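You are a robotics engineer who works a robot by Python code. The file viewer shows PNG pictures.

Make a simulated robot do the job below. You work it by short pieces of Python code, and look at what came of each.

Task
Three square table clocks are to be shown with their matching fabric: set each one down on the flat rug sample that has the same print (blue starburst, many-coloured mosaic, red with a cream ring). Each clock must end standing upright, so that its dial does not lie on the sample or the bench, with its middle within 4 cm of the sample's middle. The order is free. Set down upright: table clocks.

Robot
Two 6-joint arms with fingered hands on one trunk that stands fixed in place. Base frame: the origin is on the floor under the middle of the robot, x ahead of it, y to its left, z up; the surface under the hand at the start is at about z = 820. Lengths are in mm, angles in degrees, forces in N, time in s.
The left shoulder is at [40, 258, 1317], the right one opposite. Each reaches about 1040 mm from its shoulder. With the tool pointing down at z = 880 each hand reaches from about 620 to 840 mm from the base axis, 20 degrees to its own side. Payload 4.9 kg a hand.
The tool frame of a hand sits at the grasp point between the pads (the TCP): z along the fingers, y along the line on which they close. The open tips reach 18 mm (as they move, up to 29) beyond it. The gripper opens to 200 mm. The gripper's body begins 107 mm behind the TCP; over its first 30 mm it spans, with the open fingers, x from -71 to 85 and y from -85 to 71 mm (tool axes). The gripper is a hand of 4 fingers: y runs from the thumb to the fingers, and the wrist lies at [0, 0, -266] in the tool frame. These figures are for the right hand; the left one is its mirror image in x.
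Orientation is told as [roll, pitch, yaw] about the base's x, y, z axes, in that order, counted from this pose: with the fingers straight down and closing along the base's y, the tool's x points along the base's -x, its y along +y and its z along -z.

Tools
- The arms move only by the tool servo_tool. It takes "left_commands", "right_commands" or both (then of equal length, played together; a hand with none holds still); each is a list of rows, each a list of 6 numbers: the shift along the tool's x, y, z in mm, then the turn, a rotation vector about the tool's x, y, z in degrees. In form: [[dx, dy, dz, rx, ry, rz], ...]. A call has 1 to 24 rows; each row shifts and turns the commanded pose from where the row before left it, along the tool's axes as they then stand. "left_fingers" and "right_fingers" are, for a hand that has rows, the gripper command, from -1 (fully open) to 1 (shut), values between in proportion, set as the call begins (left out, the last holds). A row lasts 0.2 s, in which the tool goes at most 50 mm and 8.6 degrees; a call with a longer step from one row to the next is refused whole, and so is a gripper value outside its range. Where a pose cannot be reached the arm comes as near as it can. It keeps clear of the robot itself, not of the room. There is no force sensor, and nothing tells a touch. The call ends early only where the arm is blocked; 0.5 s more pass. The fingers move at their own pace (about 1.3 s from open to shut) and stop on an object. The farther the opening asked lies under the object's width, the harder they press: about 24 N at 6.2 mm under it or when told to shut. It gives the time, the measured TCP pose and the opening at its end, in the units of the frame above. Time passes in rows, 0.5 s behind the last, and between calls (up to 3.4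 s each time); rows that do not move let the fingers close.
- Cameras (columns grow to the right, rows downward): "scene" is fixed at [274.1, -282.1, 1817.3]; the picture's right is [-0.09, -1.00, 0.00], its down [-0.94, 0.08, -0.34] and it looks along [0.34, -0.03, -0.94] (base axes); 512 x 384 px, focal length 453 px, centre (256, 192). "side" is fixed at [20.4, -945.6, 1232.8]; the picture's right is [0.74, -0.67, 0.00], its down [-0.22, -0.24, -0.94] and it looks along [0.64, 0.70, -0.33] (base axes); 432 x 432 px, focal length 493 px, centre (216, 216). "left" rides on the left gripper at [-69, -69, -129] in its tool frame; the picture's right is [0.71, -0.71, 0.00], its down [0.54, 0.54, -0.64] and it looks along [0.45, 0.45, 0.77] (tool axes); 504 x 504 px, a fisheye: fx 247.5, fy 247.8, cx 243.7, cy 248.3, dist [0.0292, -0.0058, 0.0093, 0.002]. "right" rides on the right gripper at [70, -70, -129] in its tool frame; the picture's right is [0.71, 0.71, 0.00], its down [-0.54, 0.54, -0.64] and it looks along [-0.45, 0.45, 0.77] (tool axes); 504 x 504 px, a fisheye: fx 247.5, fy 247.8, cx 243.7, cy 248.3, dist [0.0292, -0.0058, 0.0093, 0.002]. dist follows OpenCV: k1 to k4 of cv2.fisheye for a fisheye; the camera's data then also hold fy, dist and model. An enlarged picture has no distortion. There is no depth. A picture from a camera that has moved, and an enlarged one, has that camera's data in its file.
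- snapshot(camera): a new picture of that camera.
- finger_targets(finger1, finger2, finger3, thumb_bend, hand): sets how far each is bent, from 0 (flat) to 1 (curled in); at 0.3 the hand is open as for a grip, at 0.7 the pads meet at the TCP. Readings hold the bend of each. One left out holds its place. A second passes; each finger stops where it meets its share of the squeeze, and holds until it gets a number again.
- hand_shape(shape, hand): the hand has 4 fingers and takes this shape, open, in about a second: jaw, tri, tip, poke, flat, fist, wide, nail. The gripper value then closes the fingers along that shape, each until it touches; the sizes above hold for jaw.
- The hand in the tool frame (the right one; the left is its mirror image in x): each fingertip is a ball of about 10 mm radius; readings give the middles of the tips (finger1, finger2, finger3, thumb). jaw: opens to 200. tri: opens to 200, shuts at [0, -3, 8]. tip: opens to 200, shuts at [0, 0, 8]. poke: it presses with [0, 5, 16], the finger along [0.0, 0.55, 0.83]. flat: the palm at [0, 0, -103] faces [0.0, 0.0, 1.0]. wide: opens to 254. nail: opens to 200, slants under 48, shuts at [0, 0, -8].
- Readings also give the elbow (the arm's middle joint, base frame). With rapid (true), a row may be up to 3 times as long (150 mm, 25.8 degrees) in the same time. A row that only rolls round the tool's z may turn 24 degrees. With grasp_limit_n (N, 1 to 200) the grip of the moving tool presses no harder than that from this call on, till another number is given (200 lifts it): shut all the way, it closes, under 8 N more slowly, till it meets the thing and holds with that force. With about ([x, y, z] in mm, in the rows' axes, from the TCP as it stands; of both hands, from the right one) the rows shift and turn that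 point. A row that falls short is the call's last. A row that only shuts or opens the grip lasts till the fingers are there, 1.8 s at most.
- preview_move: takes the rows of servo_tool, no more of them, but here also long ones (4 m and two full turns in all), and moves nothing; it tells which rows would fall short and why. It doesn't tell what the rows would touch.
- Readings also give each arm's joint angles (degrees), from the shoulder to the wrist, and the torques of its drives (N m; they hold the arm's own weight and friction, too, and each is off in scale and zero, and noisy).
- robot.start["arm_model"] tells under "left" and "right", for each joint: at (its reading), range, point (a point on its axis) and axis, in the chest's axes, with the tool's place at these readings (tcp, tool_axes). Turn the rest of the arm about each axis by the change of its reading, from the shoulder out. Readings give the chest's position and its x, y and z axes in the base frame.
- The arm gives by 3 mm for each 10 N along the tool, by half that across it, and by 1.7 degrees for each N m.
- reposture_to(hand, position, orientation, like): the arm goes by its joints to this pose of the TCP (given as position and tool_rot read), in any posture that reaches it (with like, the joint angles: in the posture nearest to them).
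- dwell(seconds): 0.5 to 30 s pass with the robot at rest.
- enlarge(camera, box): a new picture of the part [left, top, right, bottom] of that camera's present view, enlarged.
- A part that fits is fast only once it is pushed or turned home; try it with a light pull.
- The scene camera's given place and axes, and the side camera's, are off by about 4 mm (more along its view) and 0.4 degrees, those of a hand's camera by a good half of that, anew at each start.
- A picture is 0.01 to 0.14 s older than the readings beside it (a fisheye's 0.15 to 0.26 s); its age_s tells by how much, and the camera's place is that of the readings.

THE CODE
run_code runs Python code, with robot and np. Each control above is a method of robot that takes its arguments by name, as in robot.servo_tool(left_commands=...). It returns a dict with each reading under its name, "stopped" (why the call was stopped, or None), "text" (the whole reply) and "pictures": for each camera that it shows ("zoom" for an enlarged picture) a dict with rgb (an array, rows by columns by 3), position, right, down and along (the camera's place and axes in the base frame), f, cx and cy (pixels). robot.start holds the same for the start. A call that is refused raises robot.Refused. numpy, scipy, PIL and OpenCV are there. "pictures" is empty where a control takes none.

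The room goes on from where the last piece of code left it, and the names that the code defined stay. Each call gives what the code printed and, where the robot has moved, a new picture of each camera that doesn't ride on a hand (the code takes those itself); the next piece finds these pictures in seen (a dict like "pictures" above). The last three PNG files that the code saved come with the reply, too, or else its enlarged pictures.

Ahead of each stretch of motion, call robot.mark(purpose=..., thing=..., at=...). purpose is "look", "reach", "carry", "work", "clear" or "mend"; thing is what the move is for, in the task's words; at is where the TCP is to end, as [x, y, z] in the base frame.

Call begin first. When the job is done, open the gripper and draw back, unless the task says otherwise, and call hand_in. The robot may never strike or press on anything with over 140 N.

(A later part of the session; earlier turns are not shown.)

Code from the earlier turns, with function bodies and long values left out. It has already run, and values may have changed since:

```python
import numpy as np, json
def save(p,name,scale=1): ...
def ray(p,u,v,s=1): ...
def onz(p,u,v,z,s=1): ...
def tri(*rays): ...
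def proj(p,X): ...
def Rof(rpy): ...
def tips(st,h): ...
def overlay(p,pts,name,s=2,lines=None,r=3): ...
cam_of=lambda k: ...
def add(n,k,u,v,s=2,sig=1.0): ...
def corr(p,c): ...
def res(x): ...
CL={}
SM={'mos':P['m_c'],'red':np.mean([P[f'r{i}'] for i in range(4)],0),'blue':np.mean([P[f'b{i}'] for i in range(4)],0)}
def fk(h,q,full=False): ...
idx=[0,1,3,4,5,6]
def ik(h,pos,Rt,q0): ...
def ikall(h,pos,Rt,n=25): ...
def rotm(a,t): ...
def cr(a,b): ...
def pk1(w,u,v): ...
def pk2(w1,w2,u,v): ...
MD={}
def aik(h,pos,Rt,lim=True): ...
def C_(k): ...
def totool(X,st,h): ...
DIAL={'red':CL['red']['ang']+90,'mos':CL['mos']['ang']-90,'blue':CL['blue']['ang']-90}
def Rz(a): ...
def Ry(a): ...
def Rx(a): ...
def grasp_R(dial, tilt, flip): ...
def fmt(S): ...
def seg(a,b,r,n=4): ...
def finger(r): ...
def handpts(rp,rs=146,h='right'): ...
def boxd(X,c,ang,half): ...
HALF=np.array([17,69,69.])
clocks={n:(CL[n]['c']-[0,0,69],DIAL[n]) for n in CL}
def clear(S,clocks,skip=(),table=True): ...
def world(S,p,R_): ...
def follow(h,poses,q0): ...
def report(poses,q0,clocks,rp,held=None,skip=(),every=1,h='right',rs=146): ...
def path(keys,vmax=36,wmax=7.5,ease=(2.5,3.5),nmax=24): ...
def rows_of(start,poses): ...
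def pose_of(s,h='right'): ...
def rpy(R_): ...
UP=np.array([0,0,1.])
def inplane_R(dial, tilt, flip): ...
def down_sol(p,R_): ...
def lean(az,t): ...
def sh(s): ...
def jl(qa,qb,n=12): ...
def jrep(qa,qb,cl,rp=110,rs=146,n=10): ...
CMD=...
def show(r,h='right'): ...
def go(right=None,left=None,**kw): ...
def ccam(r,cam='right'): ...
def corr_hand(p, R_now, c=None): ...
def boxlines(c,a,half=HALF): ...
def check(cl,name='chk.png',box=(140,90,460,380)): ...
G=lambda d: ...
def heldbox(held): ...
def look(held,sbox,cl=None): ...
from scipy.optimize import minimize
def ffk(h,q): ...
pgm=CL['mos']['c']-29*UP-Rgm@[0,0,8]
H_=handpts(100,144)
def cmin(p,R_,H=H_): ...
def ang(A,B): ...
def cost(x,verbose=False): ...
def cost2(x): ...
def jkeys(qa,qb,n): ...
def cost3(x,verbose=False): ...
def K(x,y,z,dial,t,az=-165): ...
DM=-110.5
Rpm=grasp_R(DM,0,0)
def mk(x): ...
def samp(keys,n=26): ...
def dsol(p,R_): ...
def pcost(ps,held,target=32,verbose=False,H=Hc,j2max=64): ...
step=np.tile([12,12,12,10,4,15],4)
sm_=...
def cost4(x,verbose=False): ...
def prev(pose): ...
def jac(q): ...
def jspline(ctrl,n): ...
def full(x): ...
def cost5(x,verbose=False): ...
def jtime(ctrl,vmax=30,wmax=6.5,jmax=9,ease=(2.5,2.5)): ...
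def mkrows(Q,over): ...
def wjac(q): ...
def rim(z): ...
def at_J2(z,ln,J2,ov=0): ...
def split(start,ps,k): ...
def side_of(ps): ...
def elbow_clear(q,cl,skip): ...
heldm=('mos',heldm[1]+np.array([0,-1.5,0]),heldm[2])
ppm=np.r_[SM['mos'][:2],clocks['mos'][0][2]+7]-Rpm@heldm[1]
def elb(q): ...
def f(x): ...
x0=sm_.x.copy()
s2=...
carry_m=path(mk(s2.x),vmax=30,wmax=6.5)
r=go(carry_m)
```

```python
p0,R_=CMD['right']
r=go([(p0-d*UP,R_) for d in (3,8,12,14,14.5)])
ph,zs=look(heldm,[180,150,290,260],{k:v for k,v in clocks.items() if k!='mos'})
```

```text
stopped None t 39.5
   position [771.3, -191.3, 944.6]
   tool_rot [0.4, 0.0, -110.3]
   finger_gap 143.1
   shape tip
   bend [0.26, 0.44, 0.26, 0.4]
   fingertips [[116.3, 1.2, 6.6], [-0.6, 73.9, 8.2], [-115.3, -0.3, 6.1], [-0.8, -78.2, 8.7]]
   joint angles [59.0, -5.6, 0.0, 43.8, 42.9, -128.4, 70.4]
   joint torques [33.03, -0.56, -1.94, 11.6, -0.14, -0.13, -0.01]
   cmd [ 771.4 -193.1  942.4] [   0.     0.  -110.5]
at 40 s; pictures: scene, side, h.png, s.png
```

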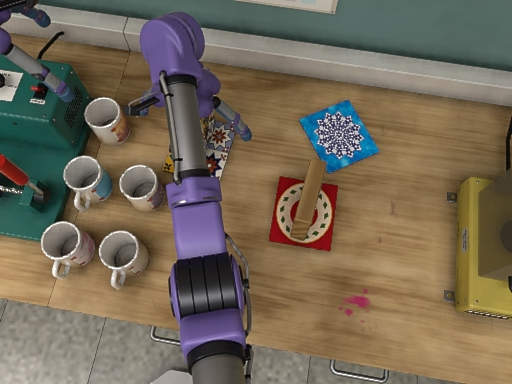

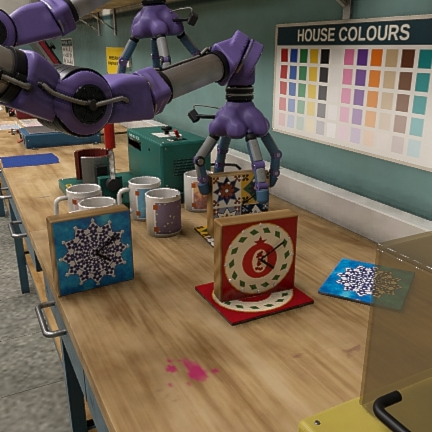

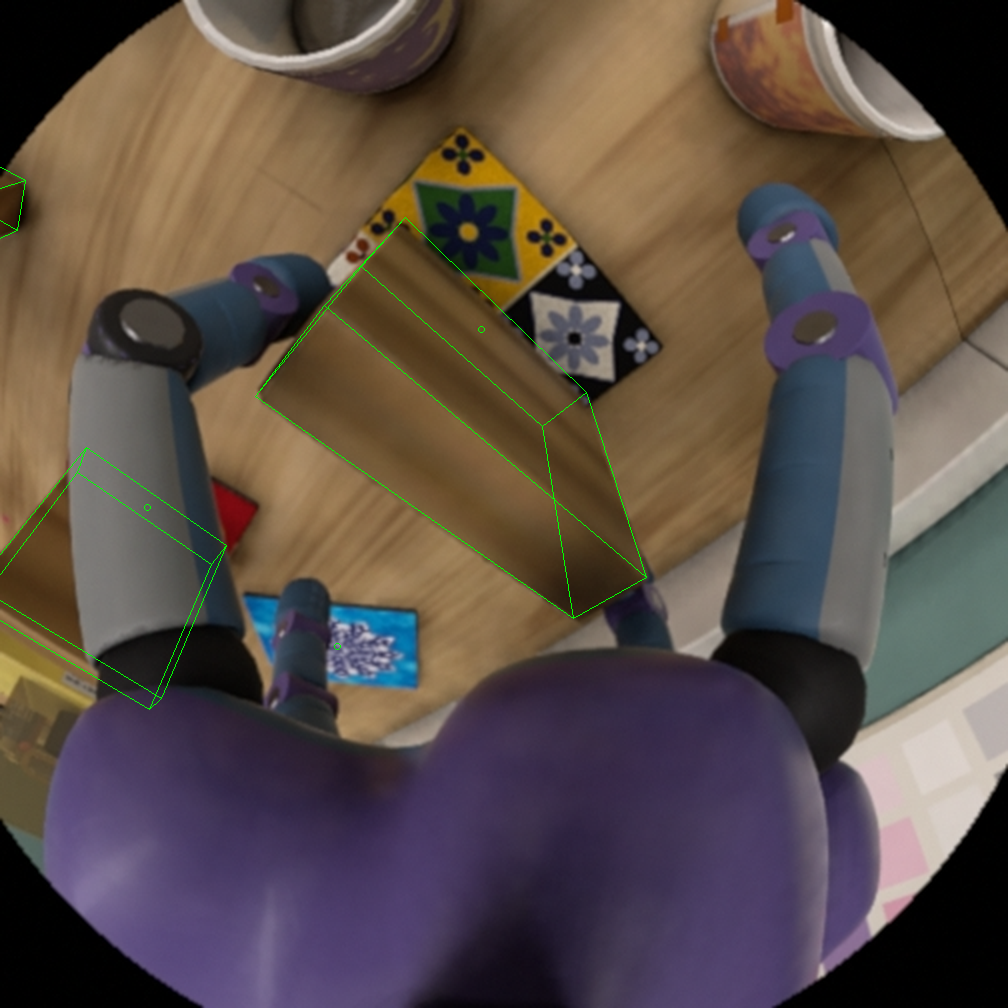

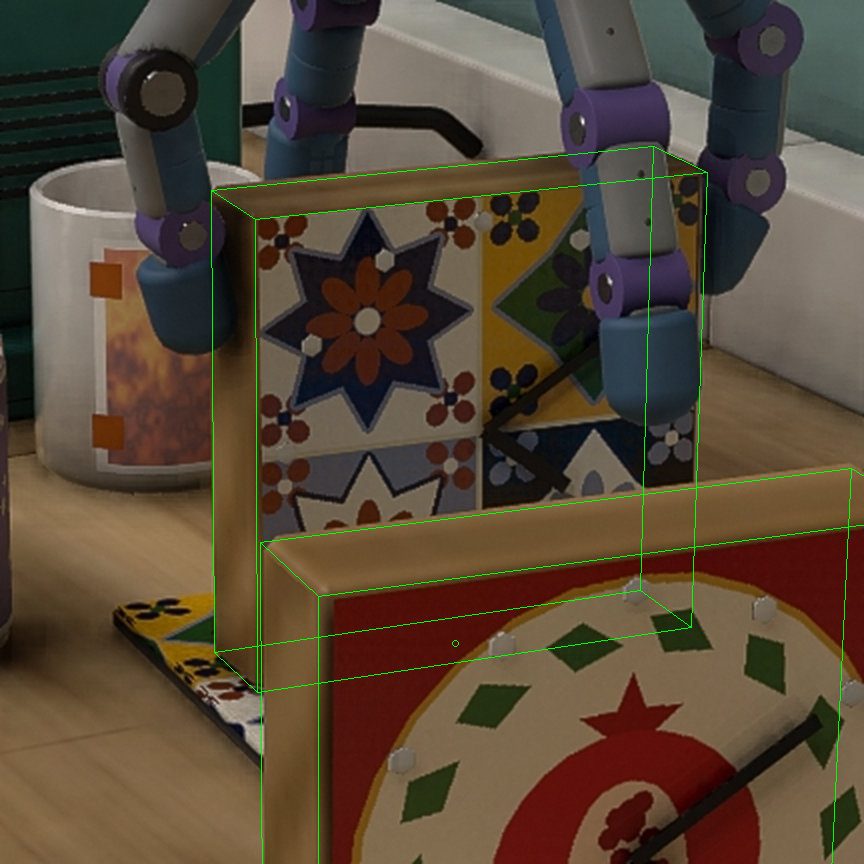

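```python
p,R_=CMD['right'];c=p+R_@heldm[1];clocks['mos']=(np.r_[c[:2]+[0,1.5],825+69],DM)
TB=34;Gb=lambda d: grasp_R(d,TB,0)
Rgb=Gb(DIAL['blue']);pgb=CL['blue']['c']-29*UP-Rgb@[0,0,8]
heldb=('blue',Rgb.T@(clocks['blue'][0]-pgb),Rgb.T@Rz(DIAL['blue']))
DB=-161;Rpb=Gb(DB);ppb=np.r_[SM['blue'][:2],clocks['blue'][0][2]+7]-Rpb@heldb[1]
print(pgb,dsol(pgb,Rgb),ppb,dsol(ppb,Rpb))
rel=CMD['right'];up_m=(rel[0]+68*UP+[-6,-2,0],lean(-140,3)@rel[1])
def armpts(q):
    m=MD['right'];d=np.radians(q-m['at']);R2=rotm(m['ax'][0],d[0])@rotm(m['ax'][1],d[1]);E=m['S']+R2@(m['E']-m['S']);a=R2@m['ax'][3]
    W=E+R2@rotm(m['ax'][3],d[3])@(m['W']-m['E'])
    return np.array([E-45*a,E,E+45*a]+[E+(W-E)*t for t in(.2,.4,.6)])
def mkr(x): return [up_m]+[K(*a) for a in x.reshape(-1,6)]+[(pgb+42*UP+[3,4,0],Rgb),(pgb,Rgb)]
def fr(x,verbose=False):
    ps=samp(mkr(x),24);pen=0;L=0;log=[]
    for i,(p,R_) in enumerate(ps):
        X=H_[:,:3]@R_.T+p;ds={n:(boxd(X,c,a,HALF)-H_[:,3]).min() for n,(c,a) in clocks.items()}
        want={'red':45,'mos':np.interp(np.linalg.norm(p-up_m[0]),[0,80],[28,45]),'blue':np.interp(np.linalg.norm(p-pgb),[45,120],[12,45])}
        pen+=sum(3*max(0,want[n]-ds[n])**1.5 for n in ds)
        s=dsol(p,R_)
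        if s is None: pen+=800;continue
        e=min(boxd(armpts(s[0]),c,a,HALF).min()-62 for c,a in clocks.values())
        pen+=3*max(0,48-e)**1.5+10*max(0,10-s[1])**1.3+5*max(0,s[0][1]-56)
        if i: L+=np.hypot(np.linalg.norm(p-ps[i-1][0]),4*ang(R_,ps[i-1][1]))
    return L+pen
x0=np.array([[700,-225,1035,-108,16,-130],[580,-235,1050,-104,32,-125],[460,-205,1030,-102,35,-108]],float).ravel();st3=np.tile([15,15,12,6,4,10],3)
s3=minimize(fr,x0,method='Nelder-Mead',options=dict(maxfev=1200,adaptive=True,initial_simplex=np.vstack([x0,x0+np.diag(st3)])));print(s3.fun,s3.x.reshape(-1,6))
reach_b=path(mkr(s3.x),vmax=34,wmax=6.5)
q_up=dsol(*up_m)[0];report(reach_b,q_up,clocks,97,rs=144)
print([elbow_clear(q,clocks,'')[:2] for q,mg in follow('right',reach_b,q_up)])
```

```text
[ 400.  -200.3  934.4] (array([ -10. ,   40.6,    0. ,  131.3,  103.4, -107.3,   77.8]), np.float64(12.67858007843762)) [ 766.3 -532.5  941.4] (array([ 36.5,  34.3,   0. ,  64.7,  73.3, -90.7,  83.6]), np.float64(57.29512830400421))
457.378708654727 [[ 702.7 -225.7 1016.4 -110.8   23.6 -117. ]
 [ 600.6 -190.  1030.9 -113.2   32.3 -110.8]
 [ 431.8 -200.1 1005.9 -105.5   35.   -95.7]]
 0 [ 762 -197 1011] q[  58   -4   56   57 -144   81] m19 hand mos:36 mugs:92
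 1 [ 751 -201 1012] q[  54   -3   62   64 -147   84] m17 hand mos:33 mugs:94
 2 [ 730 -208 1014] q[  49    0   72   76 -151   89] m13 hand mos:35 red:87
 3 [ 707 -212 1016] q[  44    4   80   86 -153   94] m11 hand mos:42 red:75
 4 [ 679 -212 1019] q[  39    7   88   95 -154   98] m10 hand mos:48 red:66
 5 [ 649 -209 1022] q[  34   10   95  103 -154  102] m10 hand mos:53 red:61
 6 [ 618 -204 1023] q[  30   12  101  109 -154  106] m10 hand red:56 mos:57
 7 [ 587 -199 1023] q[  26   14  107  114 -154  109] m10 hand red:50 mos:59
 8 [ 556 -197 1021] q[  22   17  112  117 -152  111] m12 hand red:52 blue:57
 9 [ 524 -196 1018] q[  18   20  116  119 -148  110] m16 hand blue:52 red:64
10 [ 493 -196 1013] q[  14   25  121  120 -143  107] m21 hand blue:45 red:82
11 [ 462 -197 1006] q[   9   30  125  119 -135  102] m19 hand blue:36 red:103
12 [ 433 -198  995] q[   3   36  129  116 -125   95] m15 hand blue:24 bench:93
13 [ 410 -198  973] q[  -4   41  132  110 -114   86] m12 hand blue:10 bench:72
14 [ 402 -199  952] q[  -8   42  132  106 -109   81] m12 hand blue:14 bench:51
15 [ 400 -200  939] q[ -10   41  132  104 -108   79] m12 hand blue:12 bench:37
16 [ 400 -200  934] q[ -10   41  131  103 -107   78] m13 hand blue:11 bench:33
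[('blue', 128), ('blue', 108), ('blue', 78), ('blue', 57), ('blue', 48), ('blue', 53), ('blue', 67), ('blue', 87), ('bench', 106), ('bench', 99), ('bench', 96), ('bench', 99), ('bench', 109), ('bench', 124), ('bench', 126), ('bench', 123), ('bench', 122)]
at 40 s; pictures: none, as the robot has not moved
```

```python
def KB(x,y,z,d): return (np.array([x,y,z],float),Gb(d))
def mkb(x): return [(pgb,Rgb),(pgb+45*UP+[3,2,0],Rgb)]+[KB(*a) for a in x.reshape(-1,4)]+[(ppb+60*UP,Rpb),(ppb+14*UP,Rpb)]
fb=lambda x:pcost(samp(mkb(x),30),heldb,target=36,j2max=56)
x0=np.array([[450,-205,1050,-106],[560,-255,1105,-125],[680,-360,1125,-148],[760,-510,1110,-160]],float).ravel();st4=np.tile([18,18,14,7],4)
s4=minimize(fb,x0,method='Nelder-Mead',options=dict(maxfev=1200,adaptive=True,initial_simplex=np.vstack([x0,x0+np.diag(st4)])));print(s4.fun,s4.x.reshape(-1,4))
pcost(samp(mkb(s4.x),70),heldb,verbose=True)
carry_b=path(mkb(s4.x),vmax=35,wmax=6.5)
qgb=dsol(pgb,Rgb)[0];report(carry_b,qgb,clocks,77,heldb,rs=128)
print([elbow_clear(q,clocks,'blue')[:2] for q,mg in follow('right',carry_b,qgb)])
```

```text
663.0120100431841 [[ 524.8 -262.8 1034.  -118.8]
 [ 556.7 -295.2 1086.7 -123.1]
 [ 612.9 -329.5 1075.9 -130.2]
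 [ 706.9 -395.8 1099.9 -137.1]]
L 663.8436423710596 clear 35.30805635339128 margin 11.948486701736442
 0 [ 401 -200  941] q[  -9   41  132  104 -108   79] m12 hand bench:41 red:112 | load mugs:129 low 7
 1 [ 409 -203  960] q[  -7   43  132  107 -108   82] m12 hand bench:60 red:118 | load mugs:132 low 26
 2 [ 431 -214  985] q[  -3   46  131  109 -108   86] m13 hand bench:84 red:121 | load red:139 low 50
 3 [ 456 -227 1003] q[   2   46  129  111 -109   90] m15 hand red:102 bench:103 | load red:118 low 68
 4 [ 482 -242 1019] q[   6   46  126  111 -111   93] m18 hand red:80 bench:118 | load red:100 low 84
 5 [ 508 -257 1035] q[  10   45  123  112 -113   96] m21 hand red:59 bench:134 | load red:89 low 100
 6 [ 532 -273 1053] q[  14   45  120  113 -116  100] m24 hand red:41 bench:153 | load red:79 low 118
 7 [ 555 -291 1072] q[  19   44  116  114 -119  103] m28 hand red:36 bench:172 | load red:68 low 138
 8 [ 581 -310 1080] q[  22   43  112  113 -121  104] m32 hand red:36 bench:180 | load red:56 low 146
 9 [ 610 -329 1081] q[  26   40  107  110 -123  104] m37 hand red:37 bench:181 | load red:46 low 146
10 [ 639 -348 1084] q[  29   38  102  107 -124  103] m40 hand red:39 mos:183 | load red:39 low 149
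11 [ 665 -370 1085] q[  33   37   96  104 -124  102] m40 hand red:41 mos:181 | load red:39 low 150
12 [ 688 -395 1080] q[  35   36   91  100 -122   99] m42 hand red:38 bench:180 | load red:37 low 146
13 [ 707 -421 1070] q[  36   36   87   96 -118   97] m46 hand red:36 wall:166 | load red:37 low 136
14 [ 723 -447 1057] q[  37   36   83   91 -114   95] m50 hand red:38 wall:140 | load red:36 low 122
15 [ 737 -472 1040] q[  37   36   79   87 -109   93] m55 hand red:50 wall:114 | load red:40 low 105
16 [ 749 -496 1020] q[  38   36   75   83 -104   91] m59 hand red:67 wall:91 | load red:55 low 85
17 [ 759 -517  996] q[ 38  36  70  78 -99  89] m59 hand red:68 wall:72 | load red:73 low 61
18 [ 765 -529  975] q[ 38  35  67  76 -95  87] m58 hand wall:61 red:67 | load red:84 low 40
19 [ 766 -532  960] q[ 37  35  66  74 -93  86] m58 hand wall:58 bench:60 | load red:87 low 26
20 [ 766 -532  955] q[ 37  35  66  74 -92  85] m58 hand bench:55 wall:58 | load red:87 low 21
[('bench', 125), ('bench', 133), ('bench', 142), ('bench', 147), ('bench', 150), ('bench', 152), ('bench', 157), ('bench', 164), ('bench', 166), ('bench', 167), ('bench', 172), ('bench', 179), ('bench', 186), ('red', 188), ('red', 186), ('cover', 180), ('cover', 175), ('cover', 171), ('red', 166), ('red', 162), ('red', 161)]
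at 40 s; pictures: none, as the robot has not moved
```

```python
up_m=(rel[0]+72*UP+[-10,-3,0],lean(-125,4)@rel[1])
back_m=path([rel,(rel[0]+48*UP,rel[1]),up_m],vmax=26,ease=(2,2))
report(back_m,r['right_joint angles'],clocks,97,rs=140)
t=robot.preview_move(right_commands=rows_of(CMD['right'],back_m))['text'];assert t.startswith('every'),t
robot.mark(purpose='clear',thing='mosaic table clock',at=up_m[0].round().tolist())
r=go([CMD['right']]+back_m,right_fingers=-0.82)
ph,zs=look(None,[40,110,340,340],clocks)
```

```text
0 [ 771 -193  948] q[  60   -5   43   44 -129   71] m18 hand mos:13 mugs:47
 1 [ 771 -193  967] q[  60   -5   45   46 -133   73] m18 hand mos:15 mugs:59
 2 [ 768 -194  991] q[  60   -5   49   51 -138   77] m18 hand mos:22 mugs:77
 3 [ 763 -196 1009] q[  59   -5   54   56 -143   81] m18 hand mos:33 mugs:91
 4 [ 761 -196 1014] q[  58   -4   55   59 -145   82] m19 hand mos:38 mugs:95
stopped None t 42.0
   position [760.2, -194.2, 1015.4]
   tool_rot [1.4, 3.9, -110.0]
   finger_gap 183.0
   shape tip
   bend [0.0, 0.34, 0.0, 0.34]
   fingertips [[146.5, -0.4, -13.8], [0.3, 101.3, 7.9], [-146.3, 0.1, -14.0], [-0.2, -100.9, 8.3]]
   joint angles [58.0, -4.5, 0.0, 56.2, 58.4, -145.0, 81.9]
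   joint torques [32.55, 0.37, -1.71, 11.17, -0.11, -0.15, 0.04]
   cmd [ 761.4 -196.1 1014.4] [   1.     3.9 -110.5]
at 42 s; pictures: scene, side, h.png, s.png
```

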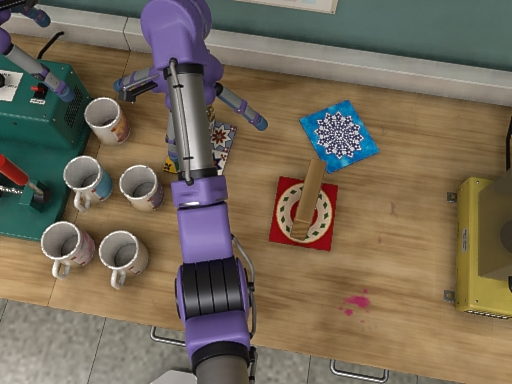

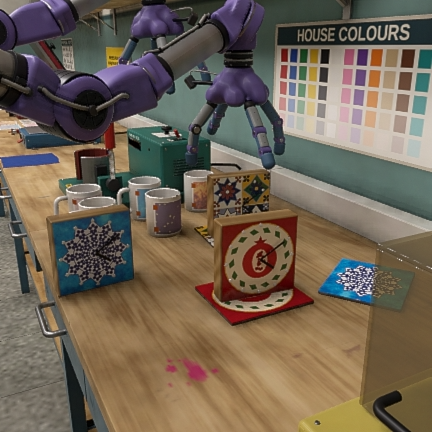

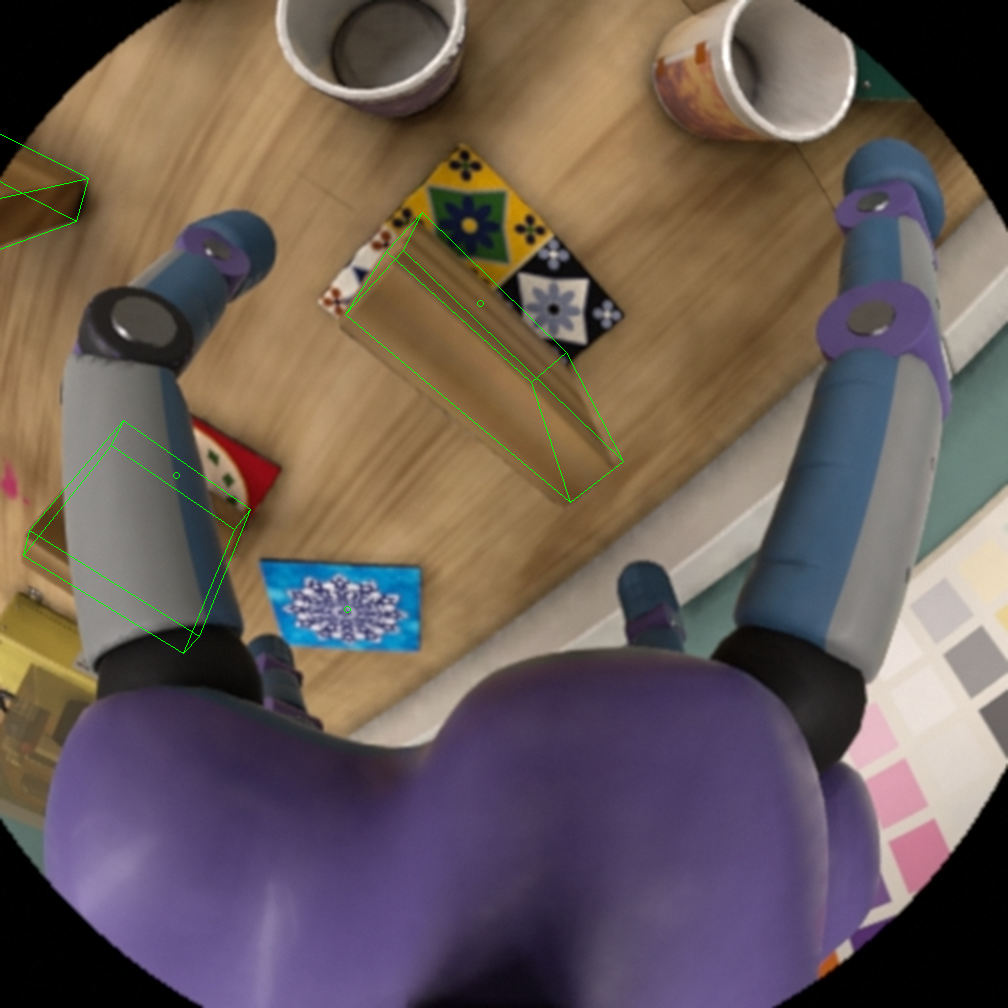

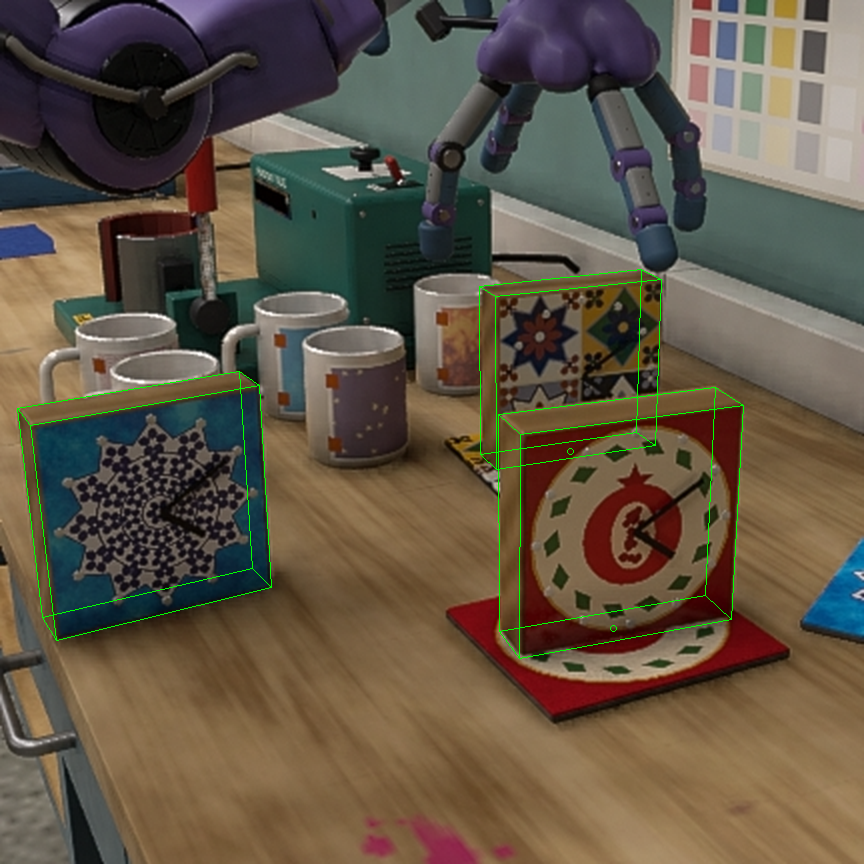

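```python
xr=s3.x.reshape(-1,6).copy();xr[2,:3]=[470,-200,1022]
keys=[up_m]+[K(*a) for a in xr]+[(pgb+80*UP+[4,5,0],Rgb),(pgb+38*UP+[0,1,0],Rgb),(pgb,Rgb)]
reach_b=path(keys,vmax=34,wmax=6.5)
report(reach_b,r['right_joint angles'],clocks,100,rs=144)
F=follow('right',reach_b,r['right_joint angles']);ec=[elbow_clear(q,clocks,'')[1] for q,mg in F];print(ec)
t=robot.preview_move(right_commands=rows_of(CMD['right'],reach_b))['text'];print(t)
assert t.startswith('every') and min(ec)>42 and min(m for q,m in F)>7 and min(cmin(*p) for p in reach_b)>10.5
robot.mark(purpose='reach',thing='blue table clock',at=pgb.round().tolist())
r=go(reach_b);print([l for l in r['text'].split('\n') if 'reach' in l])
ph,zs=look(None,[10,130,210,330],clocks)
check(clocks)
```

```text
0 [ 758 -198 1014] q[  57   -4   58   61 -146   83] m18 hand mos:38 mugs:95
 1 [ 746 -203 1015] q[  53   -2   64   68 -149   86] m15 hand mos:36 mugs:97
 2 [ 725 -209 1016] q[  48    1   74   79 -152   91] m12 hand mos:38 red:84
 3 [ 699 -212 1018] q[  43    5   83   89 -154   96] m10 hand mos:44 red:72
 4 [ 670 -211 1021] q[  37    8   90   98 -154  100] m10 hand mos:51 red:64
 5 [ 639 -207 1024] q[  33   11   97  105 -154  104] m10 hand mos:56 red:60
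 6 [ 607 -201 1026] q[  29   13  103  111 -154  108] m10 hand red:55 mos:59
 7 [ 574 -197 1027] q[  25   15  109  117 -154  111] m10 hand red:51 mos:63
 8 [ 542 -196 1026] q[  21   19  113  121 -152  112] m12 hand red:57 blue:61
 9 [ 509 -197 1024] q[  17   23  118  123 -148  110] m16 hand blue:58 red:71
10 [ 477 -198 1022] q[  13   28  122  124 -141  107] m22 hand blue:53 red:90
11 [ 444 -198 1018] q[   8   34  128  121 -131  100] m16 hand blue:48 red:113
12 [ 415 -197 1006] q[   0   43  133  115 -117   91] m11 hand blue:35 bench:104
13 [ 402 -199  976] q[  -6   45  134  109 -108   84] m10 hand blue:20 bench:75
14 [ 400 -200  953] q[  -8   43  133  106 -107   80] m11 hand blue:18 bench:52
15 [ 400 -200  939] q[ -10   41  132  104 -107   78] m12 hand blue:14 bench:38
16 [ 400 -200  934] q[ -10   41  131  103 -107   78] m13 hand blue:13 bench:33
[124, 103, 73, 54, 49, 58, 74, 97, 105, 101, 101, 110, 131, 139, 131, 124, 122]
every row is in reach
right fingertips at the last pose, as now bent (base frame): [[422.0, -88.0, 1027.0], [500.0, -216.0, 928.0], [375.0, -327.0, 864.0], [302.0, -175.0, 927.0]]
stopped None t 45.7
   position [399.1, -199.9, 933.9]
   tool_rot [0.2, 34.1, -101.1]
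   finger_gap 183.0
   shape tip
   bend [0.0, 0.34, 0.0, 0.34]
   fingertips [[146.5, -0.4, -13.8], [0.3, 101.3, 7.9], [-146.3, 0.1, -14.0], [-0.2, -100.9, 8.3]]
   joint angles [-10.1, 40.6, 0.0, 131.4, 103.4, -107.1, 77.5]
   joint torques [8.77, 10.85, -2.07, 8.57, 0.4, 0.8, 0.16]
   cmd [ 400.  -200.3  934.4] [   0.    34.  -101.6]
[]
at 46 s; pictures: scene, side, h.png, s.png, chk.png
```

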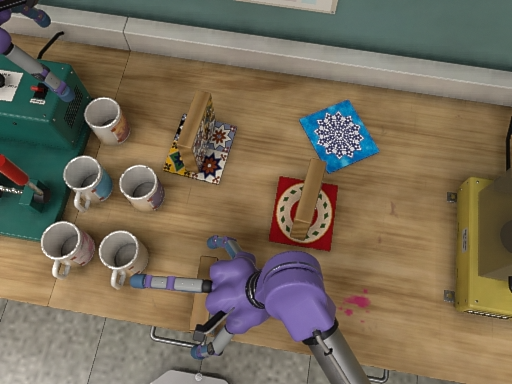

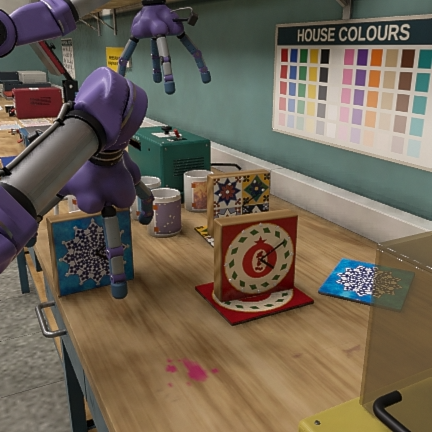

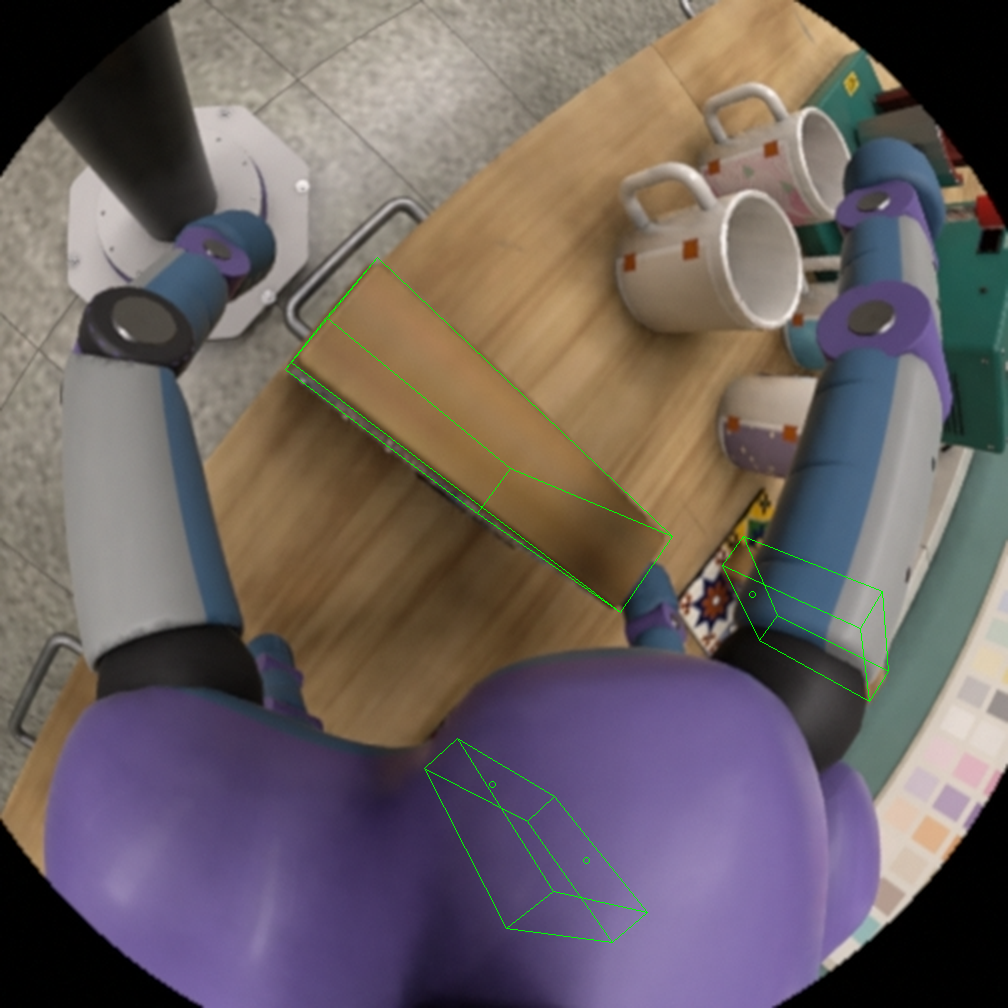

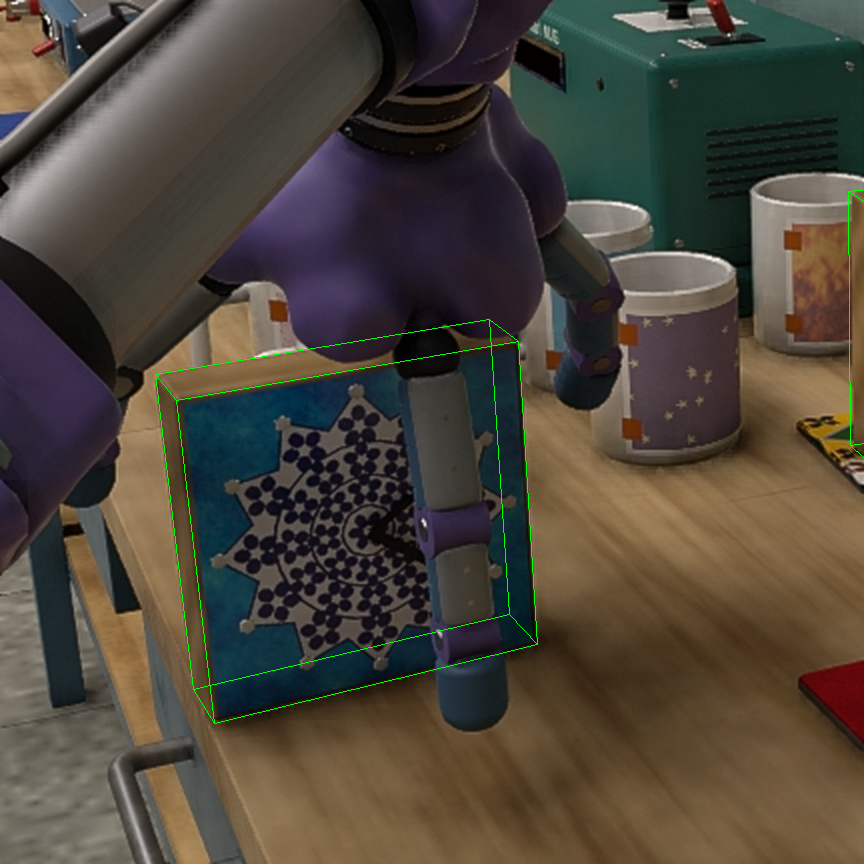

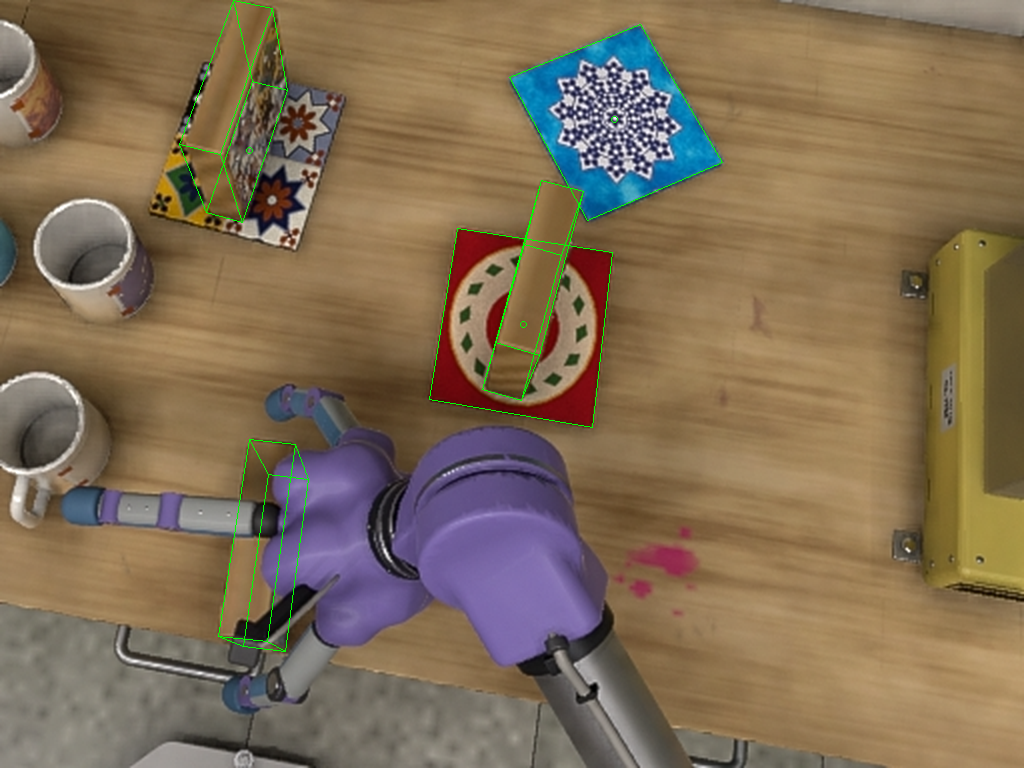

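```python
robot.mark(purpose='reach',thing='blue table clock',at=pgb.round().tolist())
r=go([CMD['right']],right_fingers=1.0)
ph,zs=look(None,[10,130,210,330],clocks)
heldb=('blue',heldb[1]+np.array([0,-2,0]),heldb[2])
ppb=np.r_[SM['blue'][:2],clocks['blue'][0][2]+7]-Rpb@heldb[1]
carry_b=path(mkb(s4.x),vmax=33,wmax=6.5)
for rs in (115,132): pcost(carry_b,heldb,verbose=True,H=handpts(77,rs))
print(len(carry_b),robot.preview_move(right_commands=rows_of(CMD['right'],carry_b))['text'])
```

```text
stopped None t 48.7
   position [399.1, -200.1, 934.1]
   tool_rot [0.3, 34.0, -101.2]
   finger_gap 130.2
   shape tip
   bend [0.17, 0.46, 0.17, 0.42]
   fingertips [[129.3, 0.1, -0.8], [-0.2, 70.5, 7.7], [-129.6, -0.6, -1.8], [0.0, -82.9, 8.3]]
   joint angles [-10.1, 40.7, 0.0, 131.5, 103.3, -107.1, 77.6]
   joint torques [9.02, 11.01, -2.16, 8.5, 0.35, 0.87, -0.05]
   cmd [ 400.  -200.3  934.4] [   0.    34.  -101.6]
L 658.226234210929 clear 29.37408860128545 margin 11.923331841352478
L 658.226234210929 clear 35.65333043014466 margin 11.923331841352478
23 every row is in reach
right fingertips at the last pose, as now bent (base frame): [[868.0, -497.0, 1030.0], [795.0, -597.0, 950.0], [665.0, -568.0, 885.0], [745.0, -453.0, 950.0]]
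at 49 s; pictures: scene, side, h.png, s.png
```

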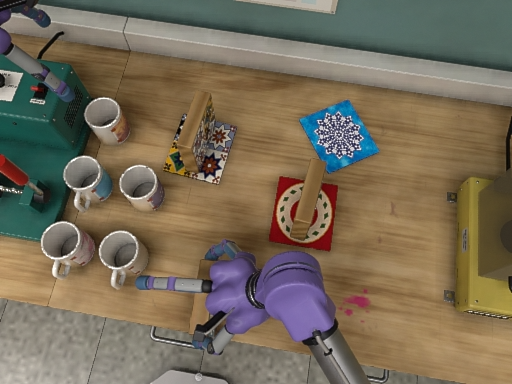

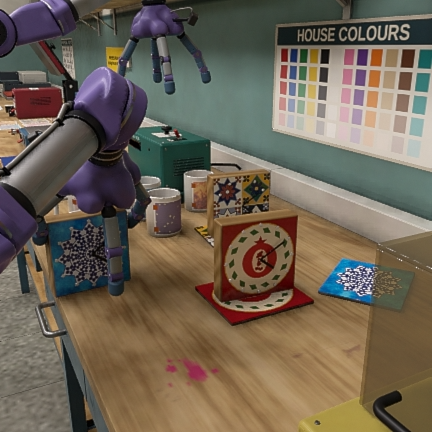

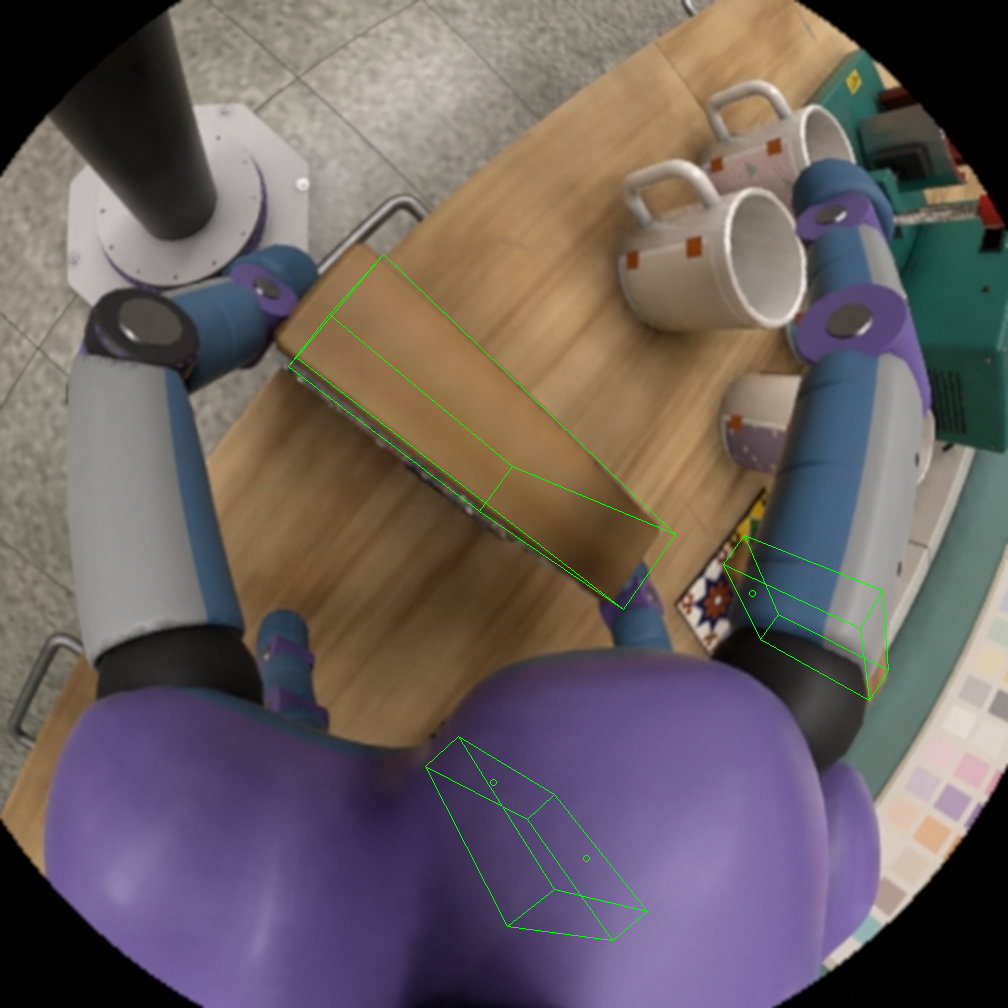

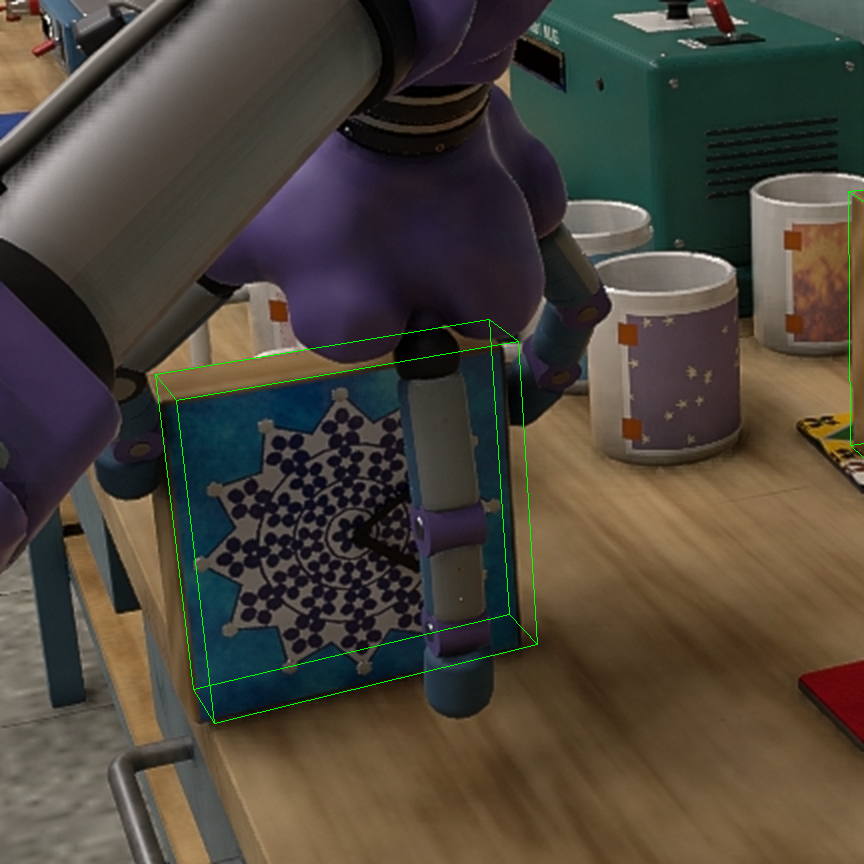

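```python
heldb=('blue',heldb[1]+np.array([0,-4.4,0]),heldb[2])
ppb=np.r_[SM['blue'][:2],clocks['blue'][0][2]+7.5]-Rpb@heldb[1]
xb=s4.x.reshape(-1,4).copy();xb[:,2]+=[6,8,10,10];xb[:,0]+=[0,0,2,4]
carry_b=path(mkb(xb.ravel()),vmax=33,wmax=6.5)
for rs in (115,132): pcost(samp(mkb(xb.ravel()),80),heldb,verbose=True,H=handpts(80,rs))
t=robot.preview_move(right_commands=rows_of(CMD['right'],carry_b))['text'];print(len(carry_b),t);assert t.startswith('every')
assert pcost(carry_b,heldb,target=28,H=handpts(80,115))<700
robot.mark(purpose='carry',thing='blue table clock',at=ppb.round().tolist())
r=go(carry_b);print([l for l in r['text'].split('\n') if 'reach' in l])
oth={k:v for k,v in clocks.items() if k!='blue'}
ph,zs=look(heldb,[250,150,432,332],oth)
check(oth,box=(140,50,460,340))
```

```text
L 678.5351698231614 clear 35.71002411856882 margin 11.905448805443257
L 678.5351698231614 clear 37.18581973249737 margin 11.905448805443257
23 every row is in reach
right fingertips at the last pose, as now bent (base frame): [[870.0, -502.0, 1031.0], [797.0, -601.0, 951.0], [667.0, -573.0, 886.0], [746.0, -457.0, 951.0]]
stopped None t 53.8
   position [768.5, -538.8, 956.7]
   tool_rot [-0.1, 34.0, -160.6]
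   finger_gap 139.5
   shape tip
   bend [0.26, 0.46, 0.26, 0.39]
   fingertips [[116.8, -0.2, 5.8], [-0.2, 70.5, 7.7], [-115.0, -0.1, 6.8], [0.0, -82.9, 8.3]]
   joint angles [38.2, 34.7, 0.0, 64.1, 74.3, -92.6, 83.8]
   joint torques [26.91, 14.85, -2.46, 12.02, 0.71, 1.13, -0.1]
   cmd [ 768.4 -538.5  955.9] [   0.   34. -161.]
[]
at 54 s; pictures: scene, side, h.png, s.png, chk.png
```

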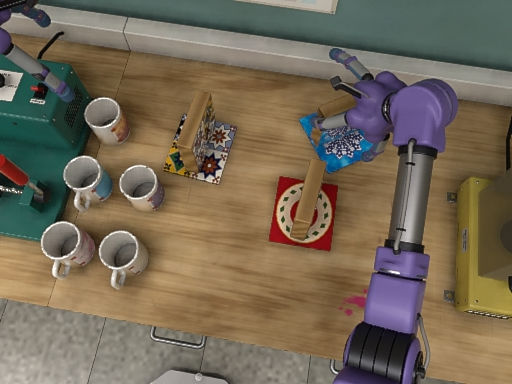

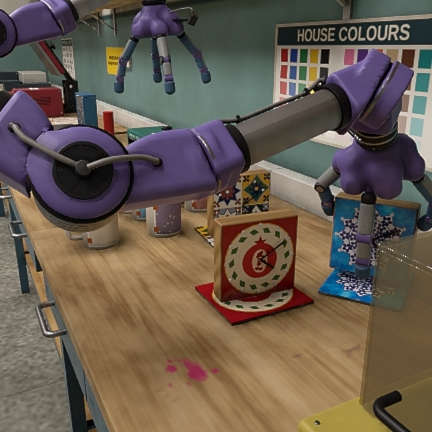

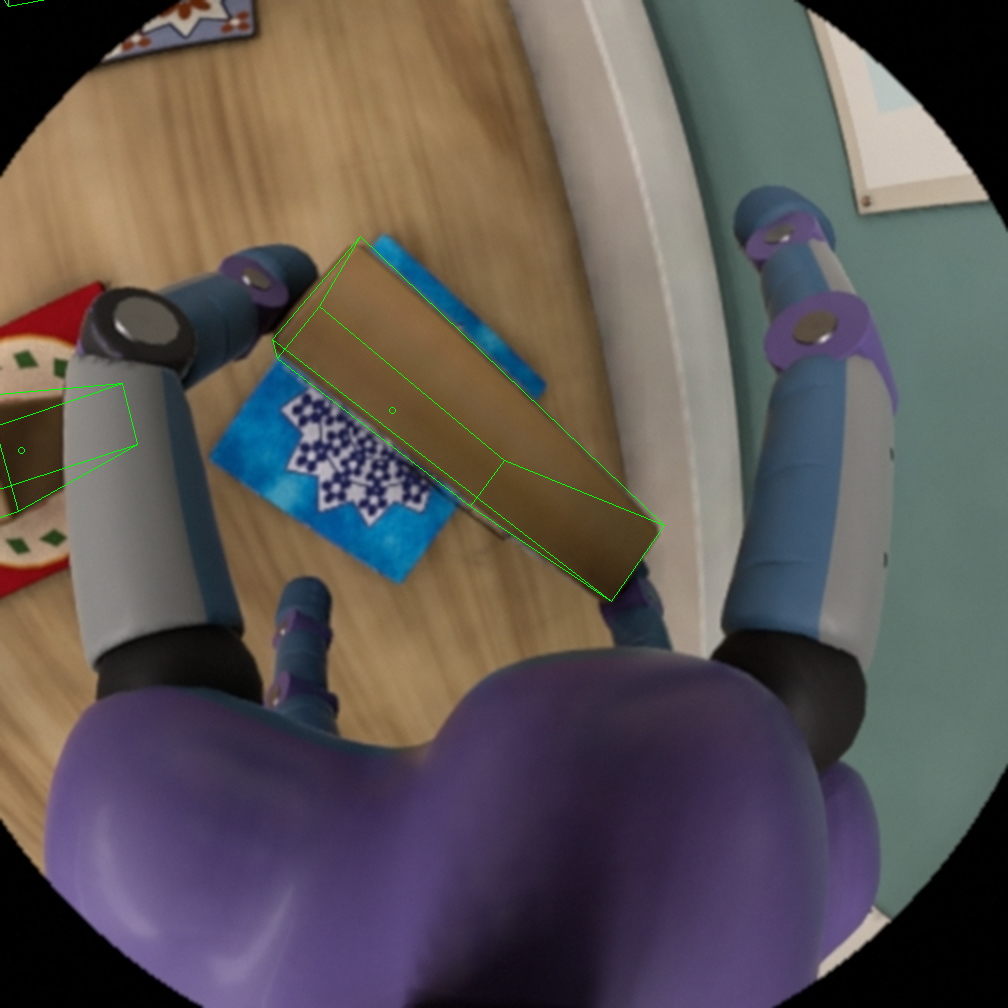

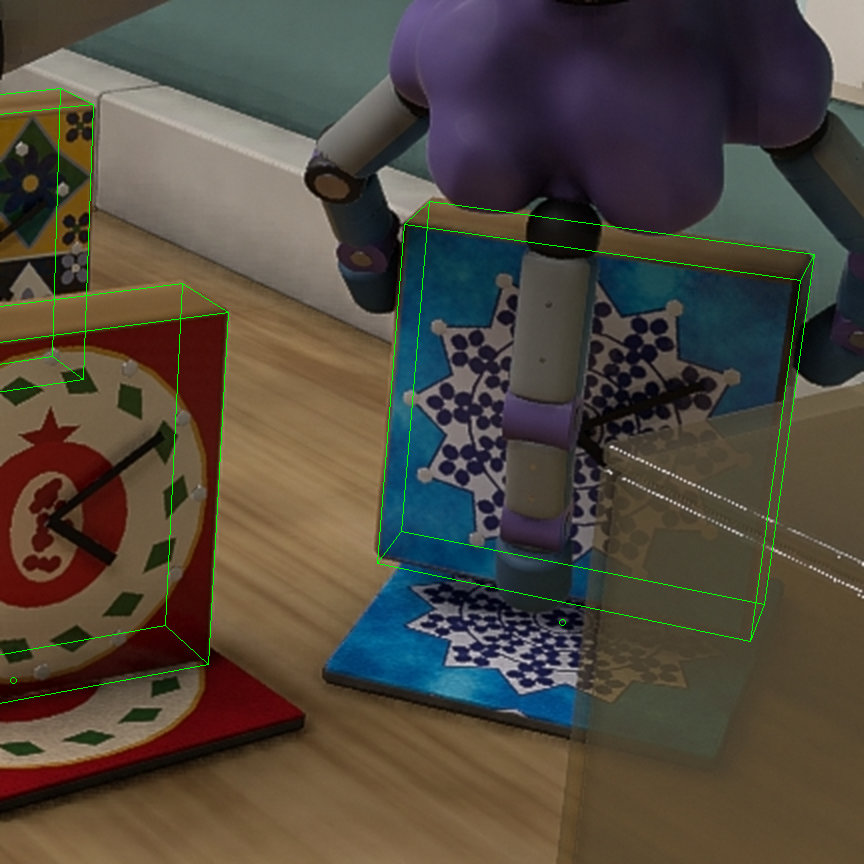

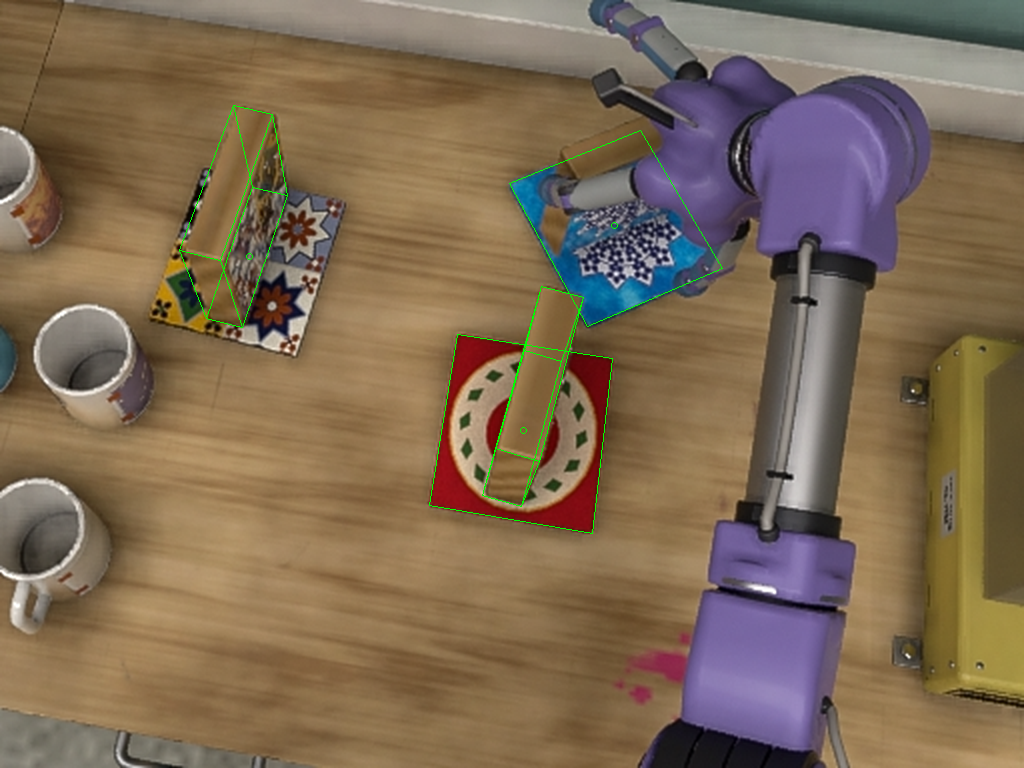

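```python
p0,R_=CMD['right']
r=go([(p0-d*UP,R_) for d in (3,8,12.5,14.8,15.3)])
ph,zs=look(heldb,[300,180,432,312],oth)
```

```text
stopped None t 54.9
   position [769.7, -535.6, 943.9]
   tool_rot [0.1, 34.1, -160.6]
   finger_gap 139.2
   shape tip
   bend [0.26, 0.46, 0.26, 0.39]
   fingertips [[116.8, -0.2, 5.8], [-0.2, 70.5, 7.7], [-115.0, -0.1, 6.8], [0.0, -82.9, 8.3]]
   joint angles [37.7, 34.2, 0.0, 63.0, 73.3, -90.7, 82.2]
   joint torques [25.25, 13.97, -2.18, 10.3, 0.26, 0.86, 0.12]
   cmd [ 768.4 -538.5  940.6] [   0.   34. -161.]
at 55 s; pictures: scene, side, h.png, s.png
```

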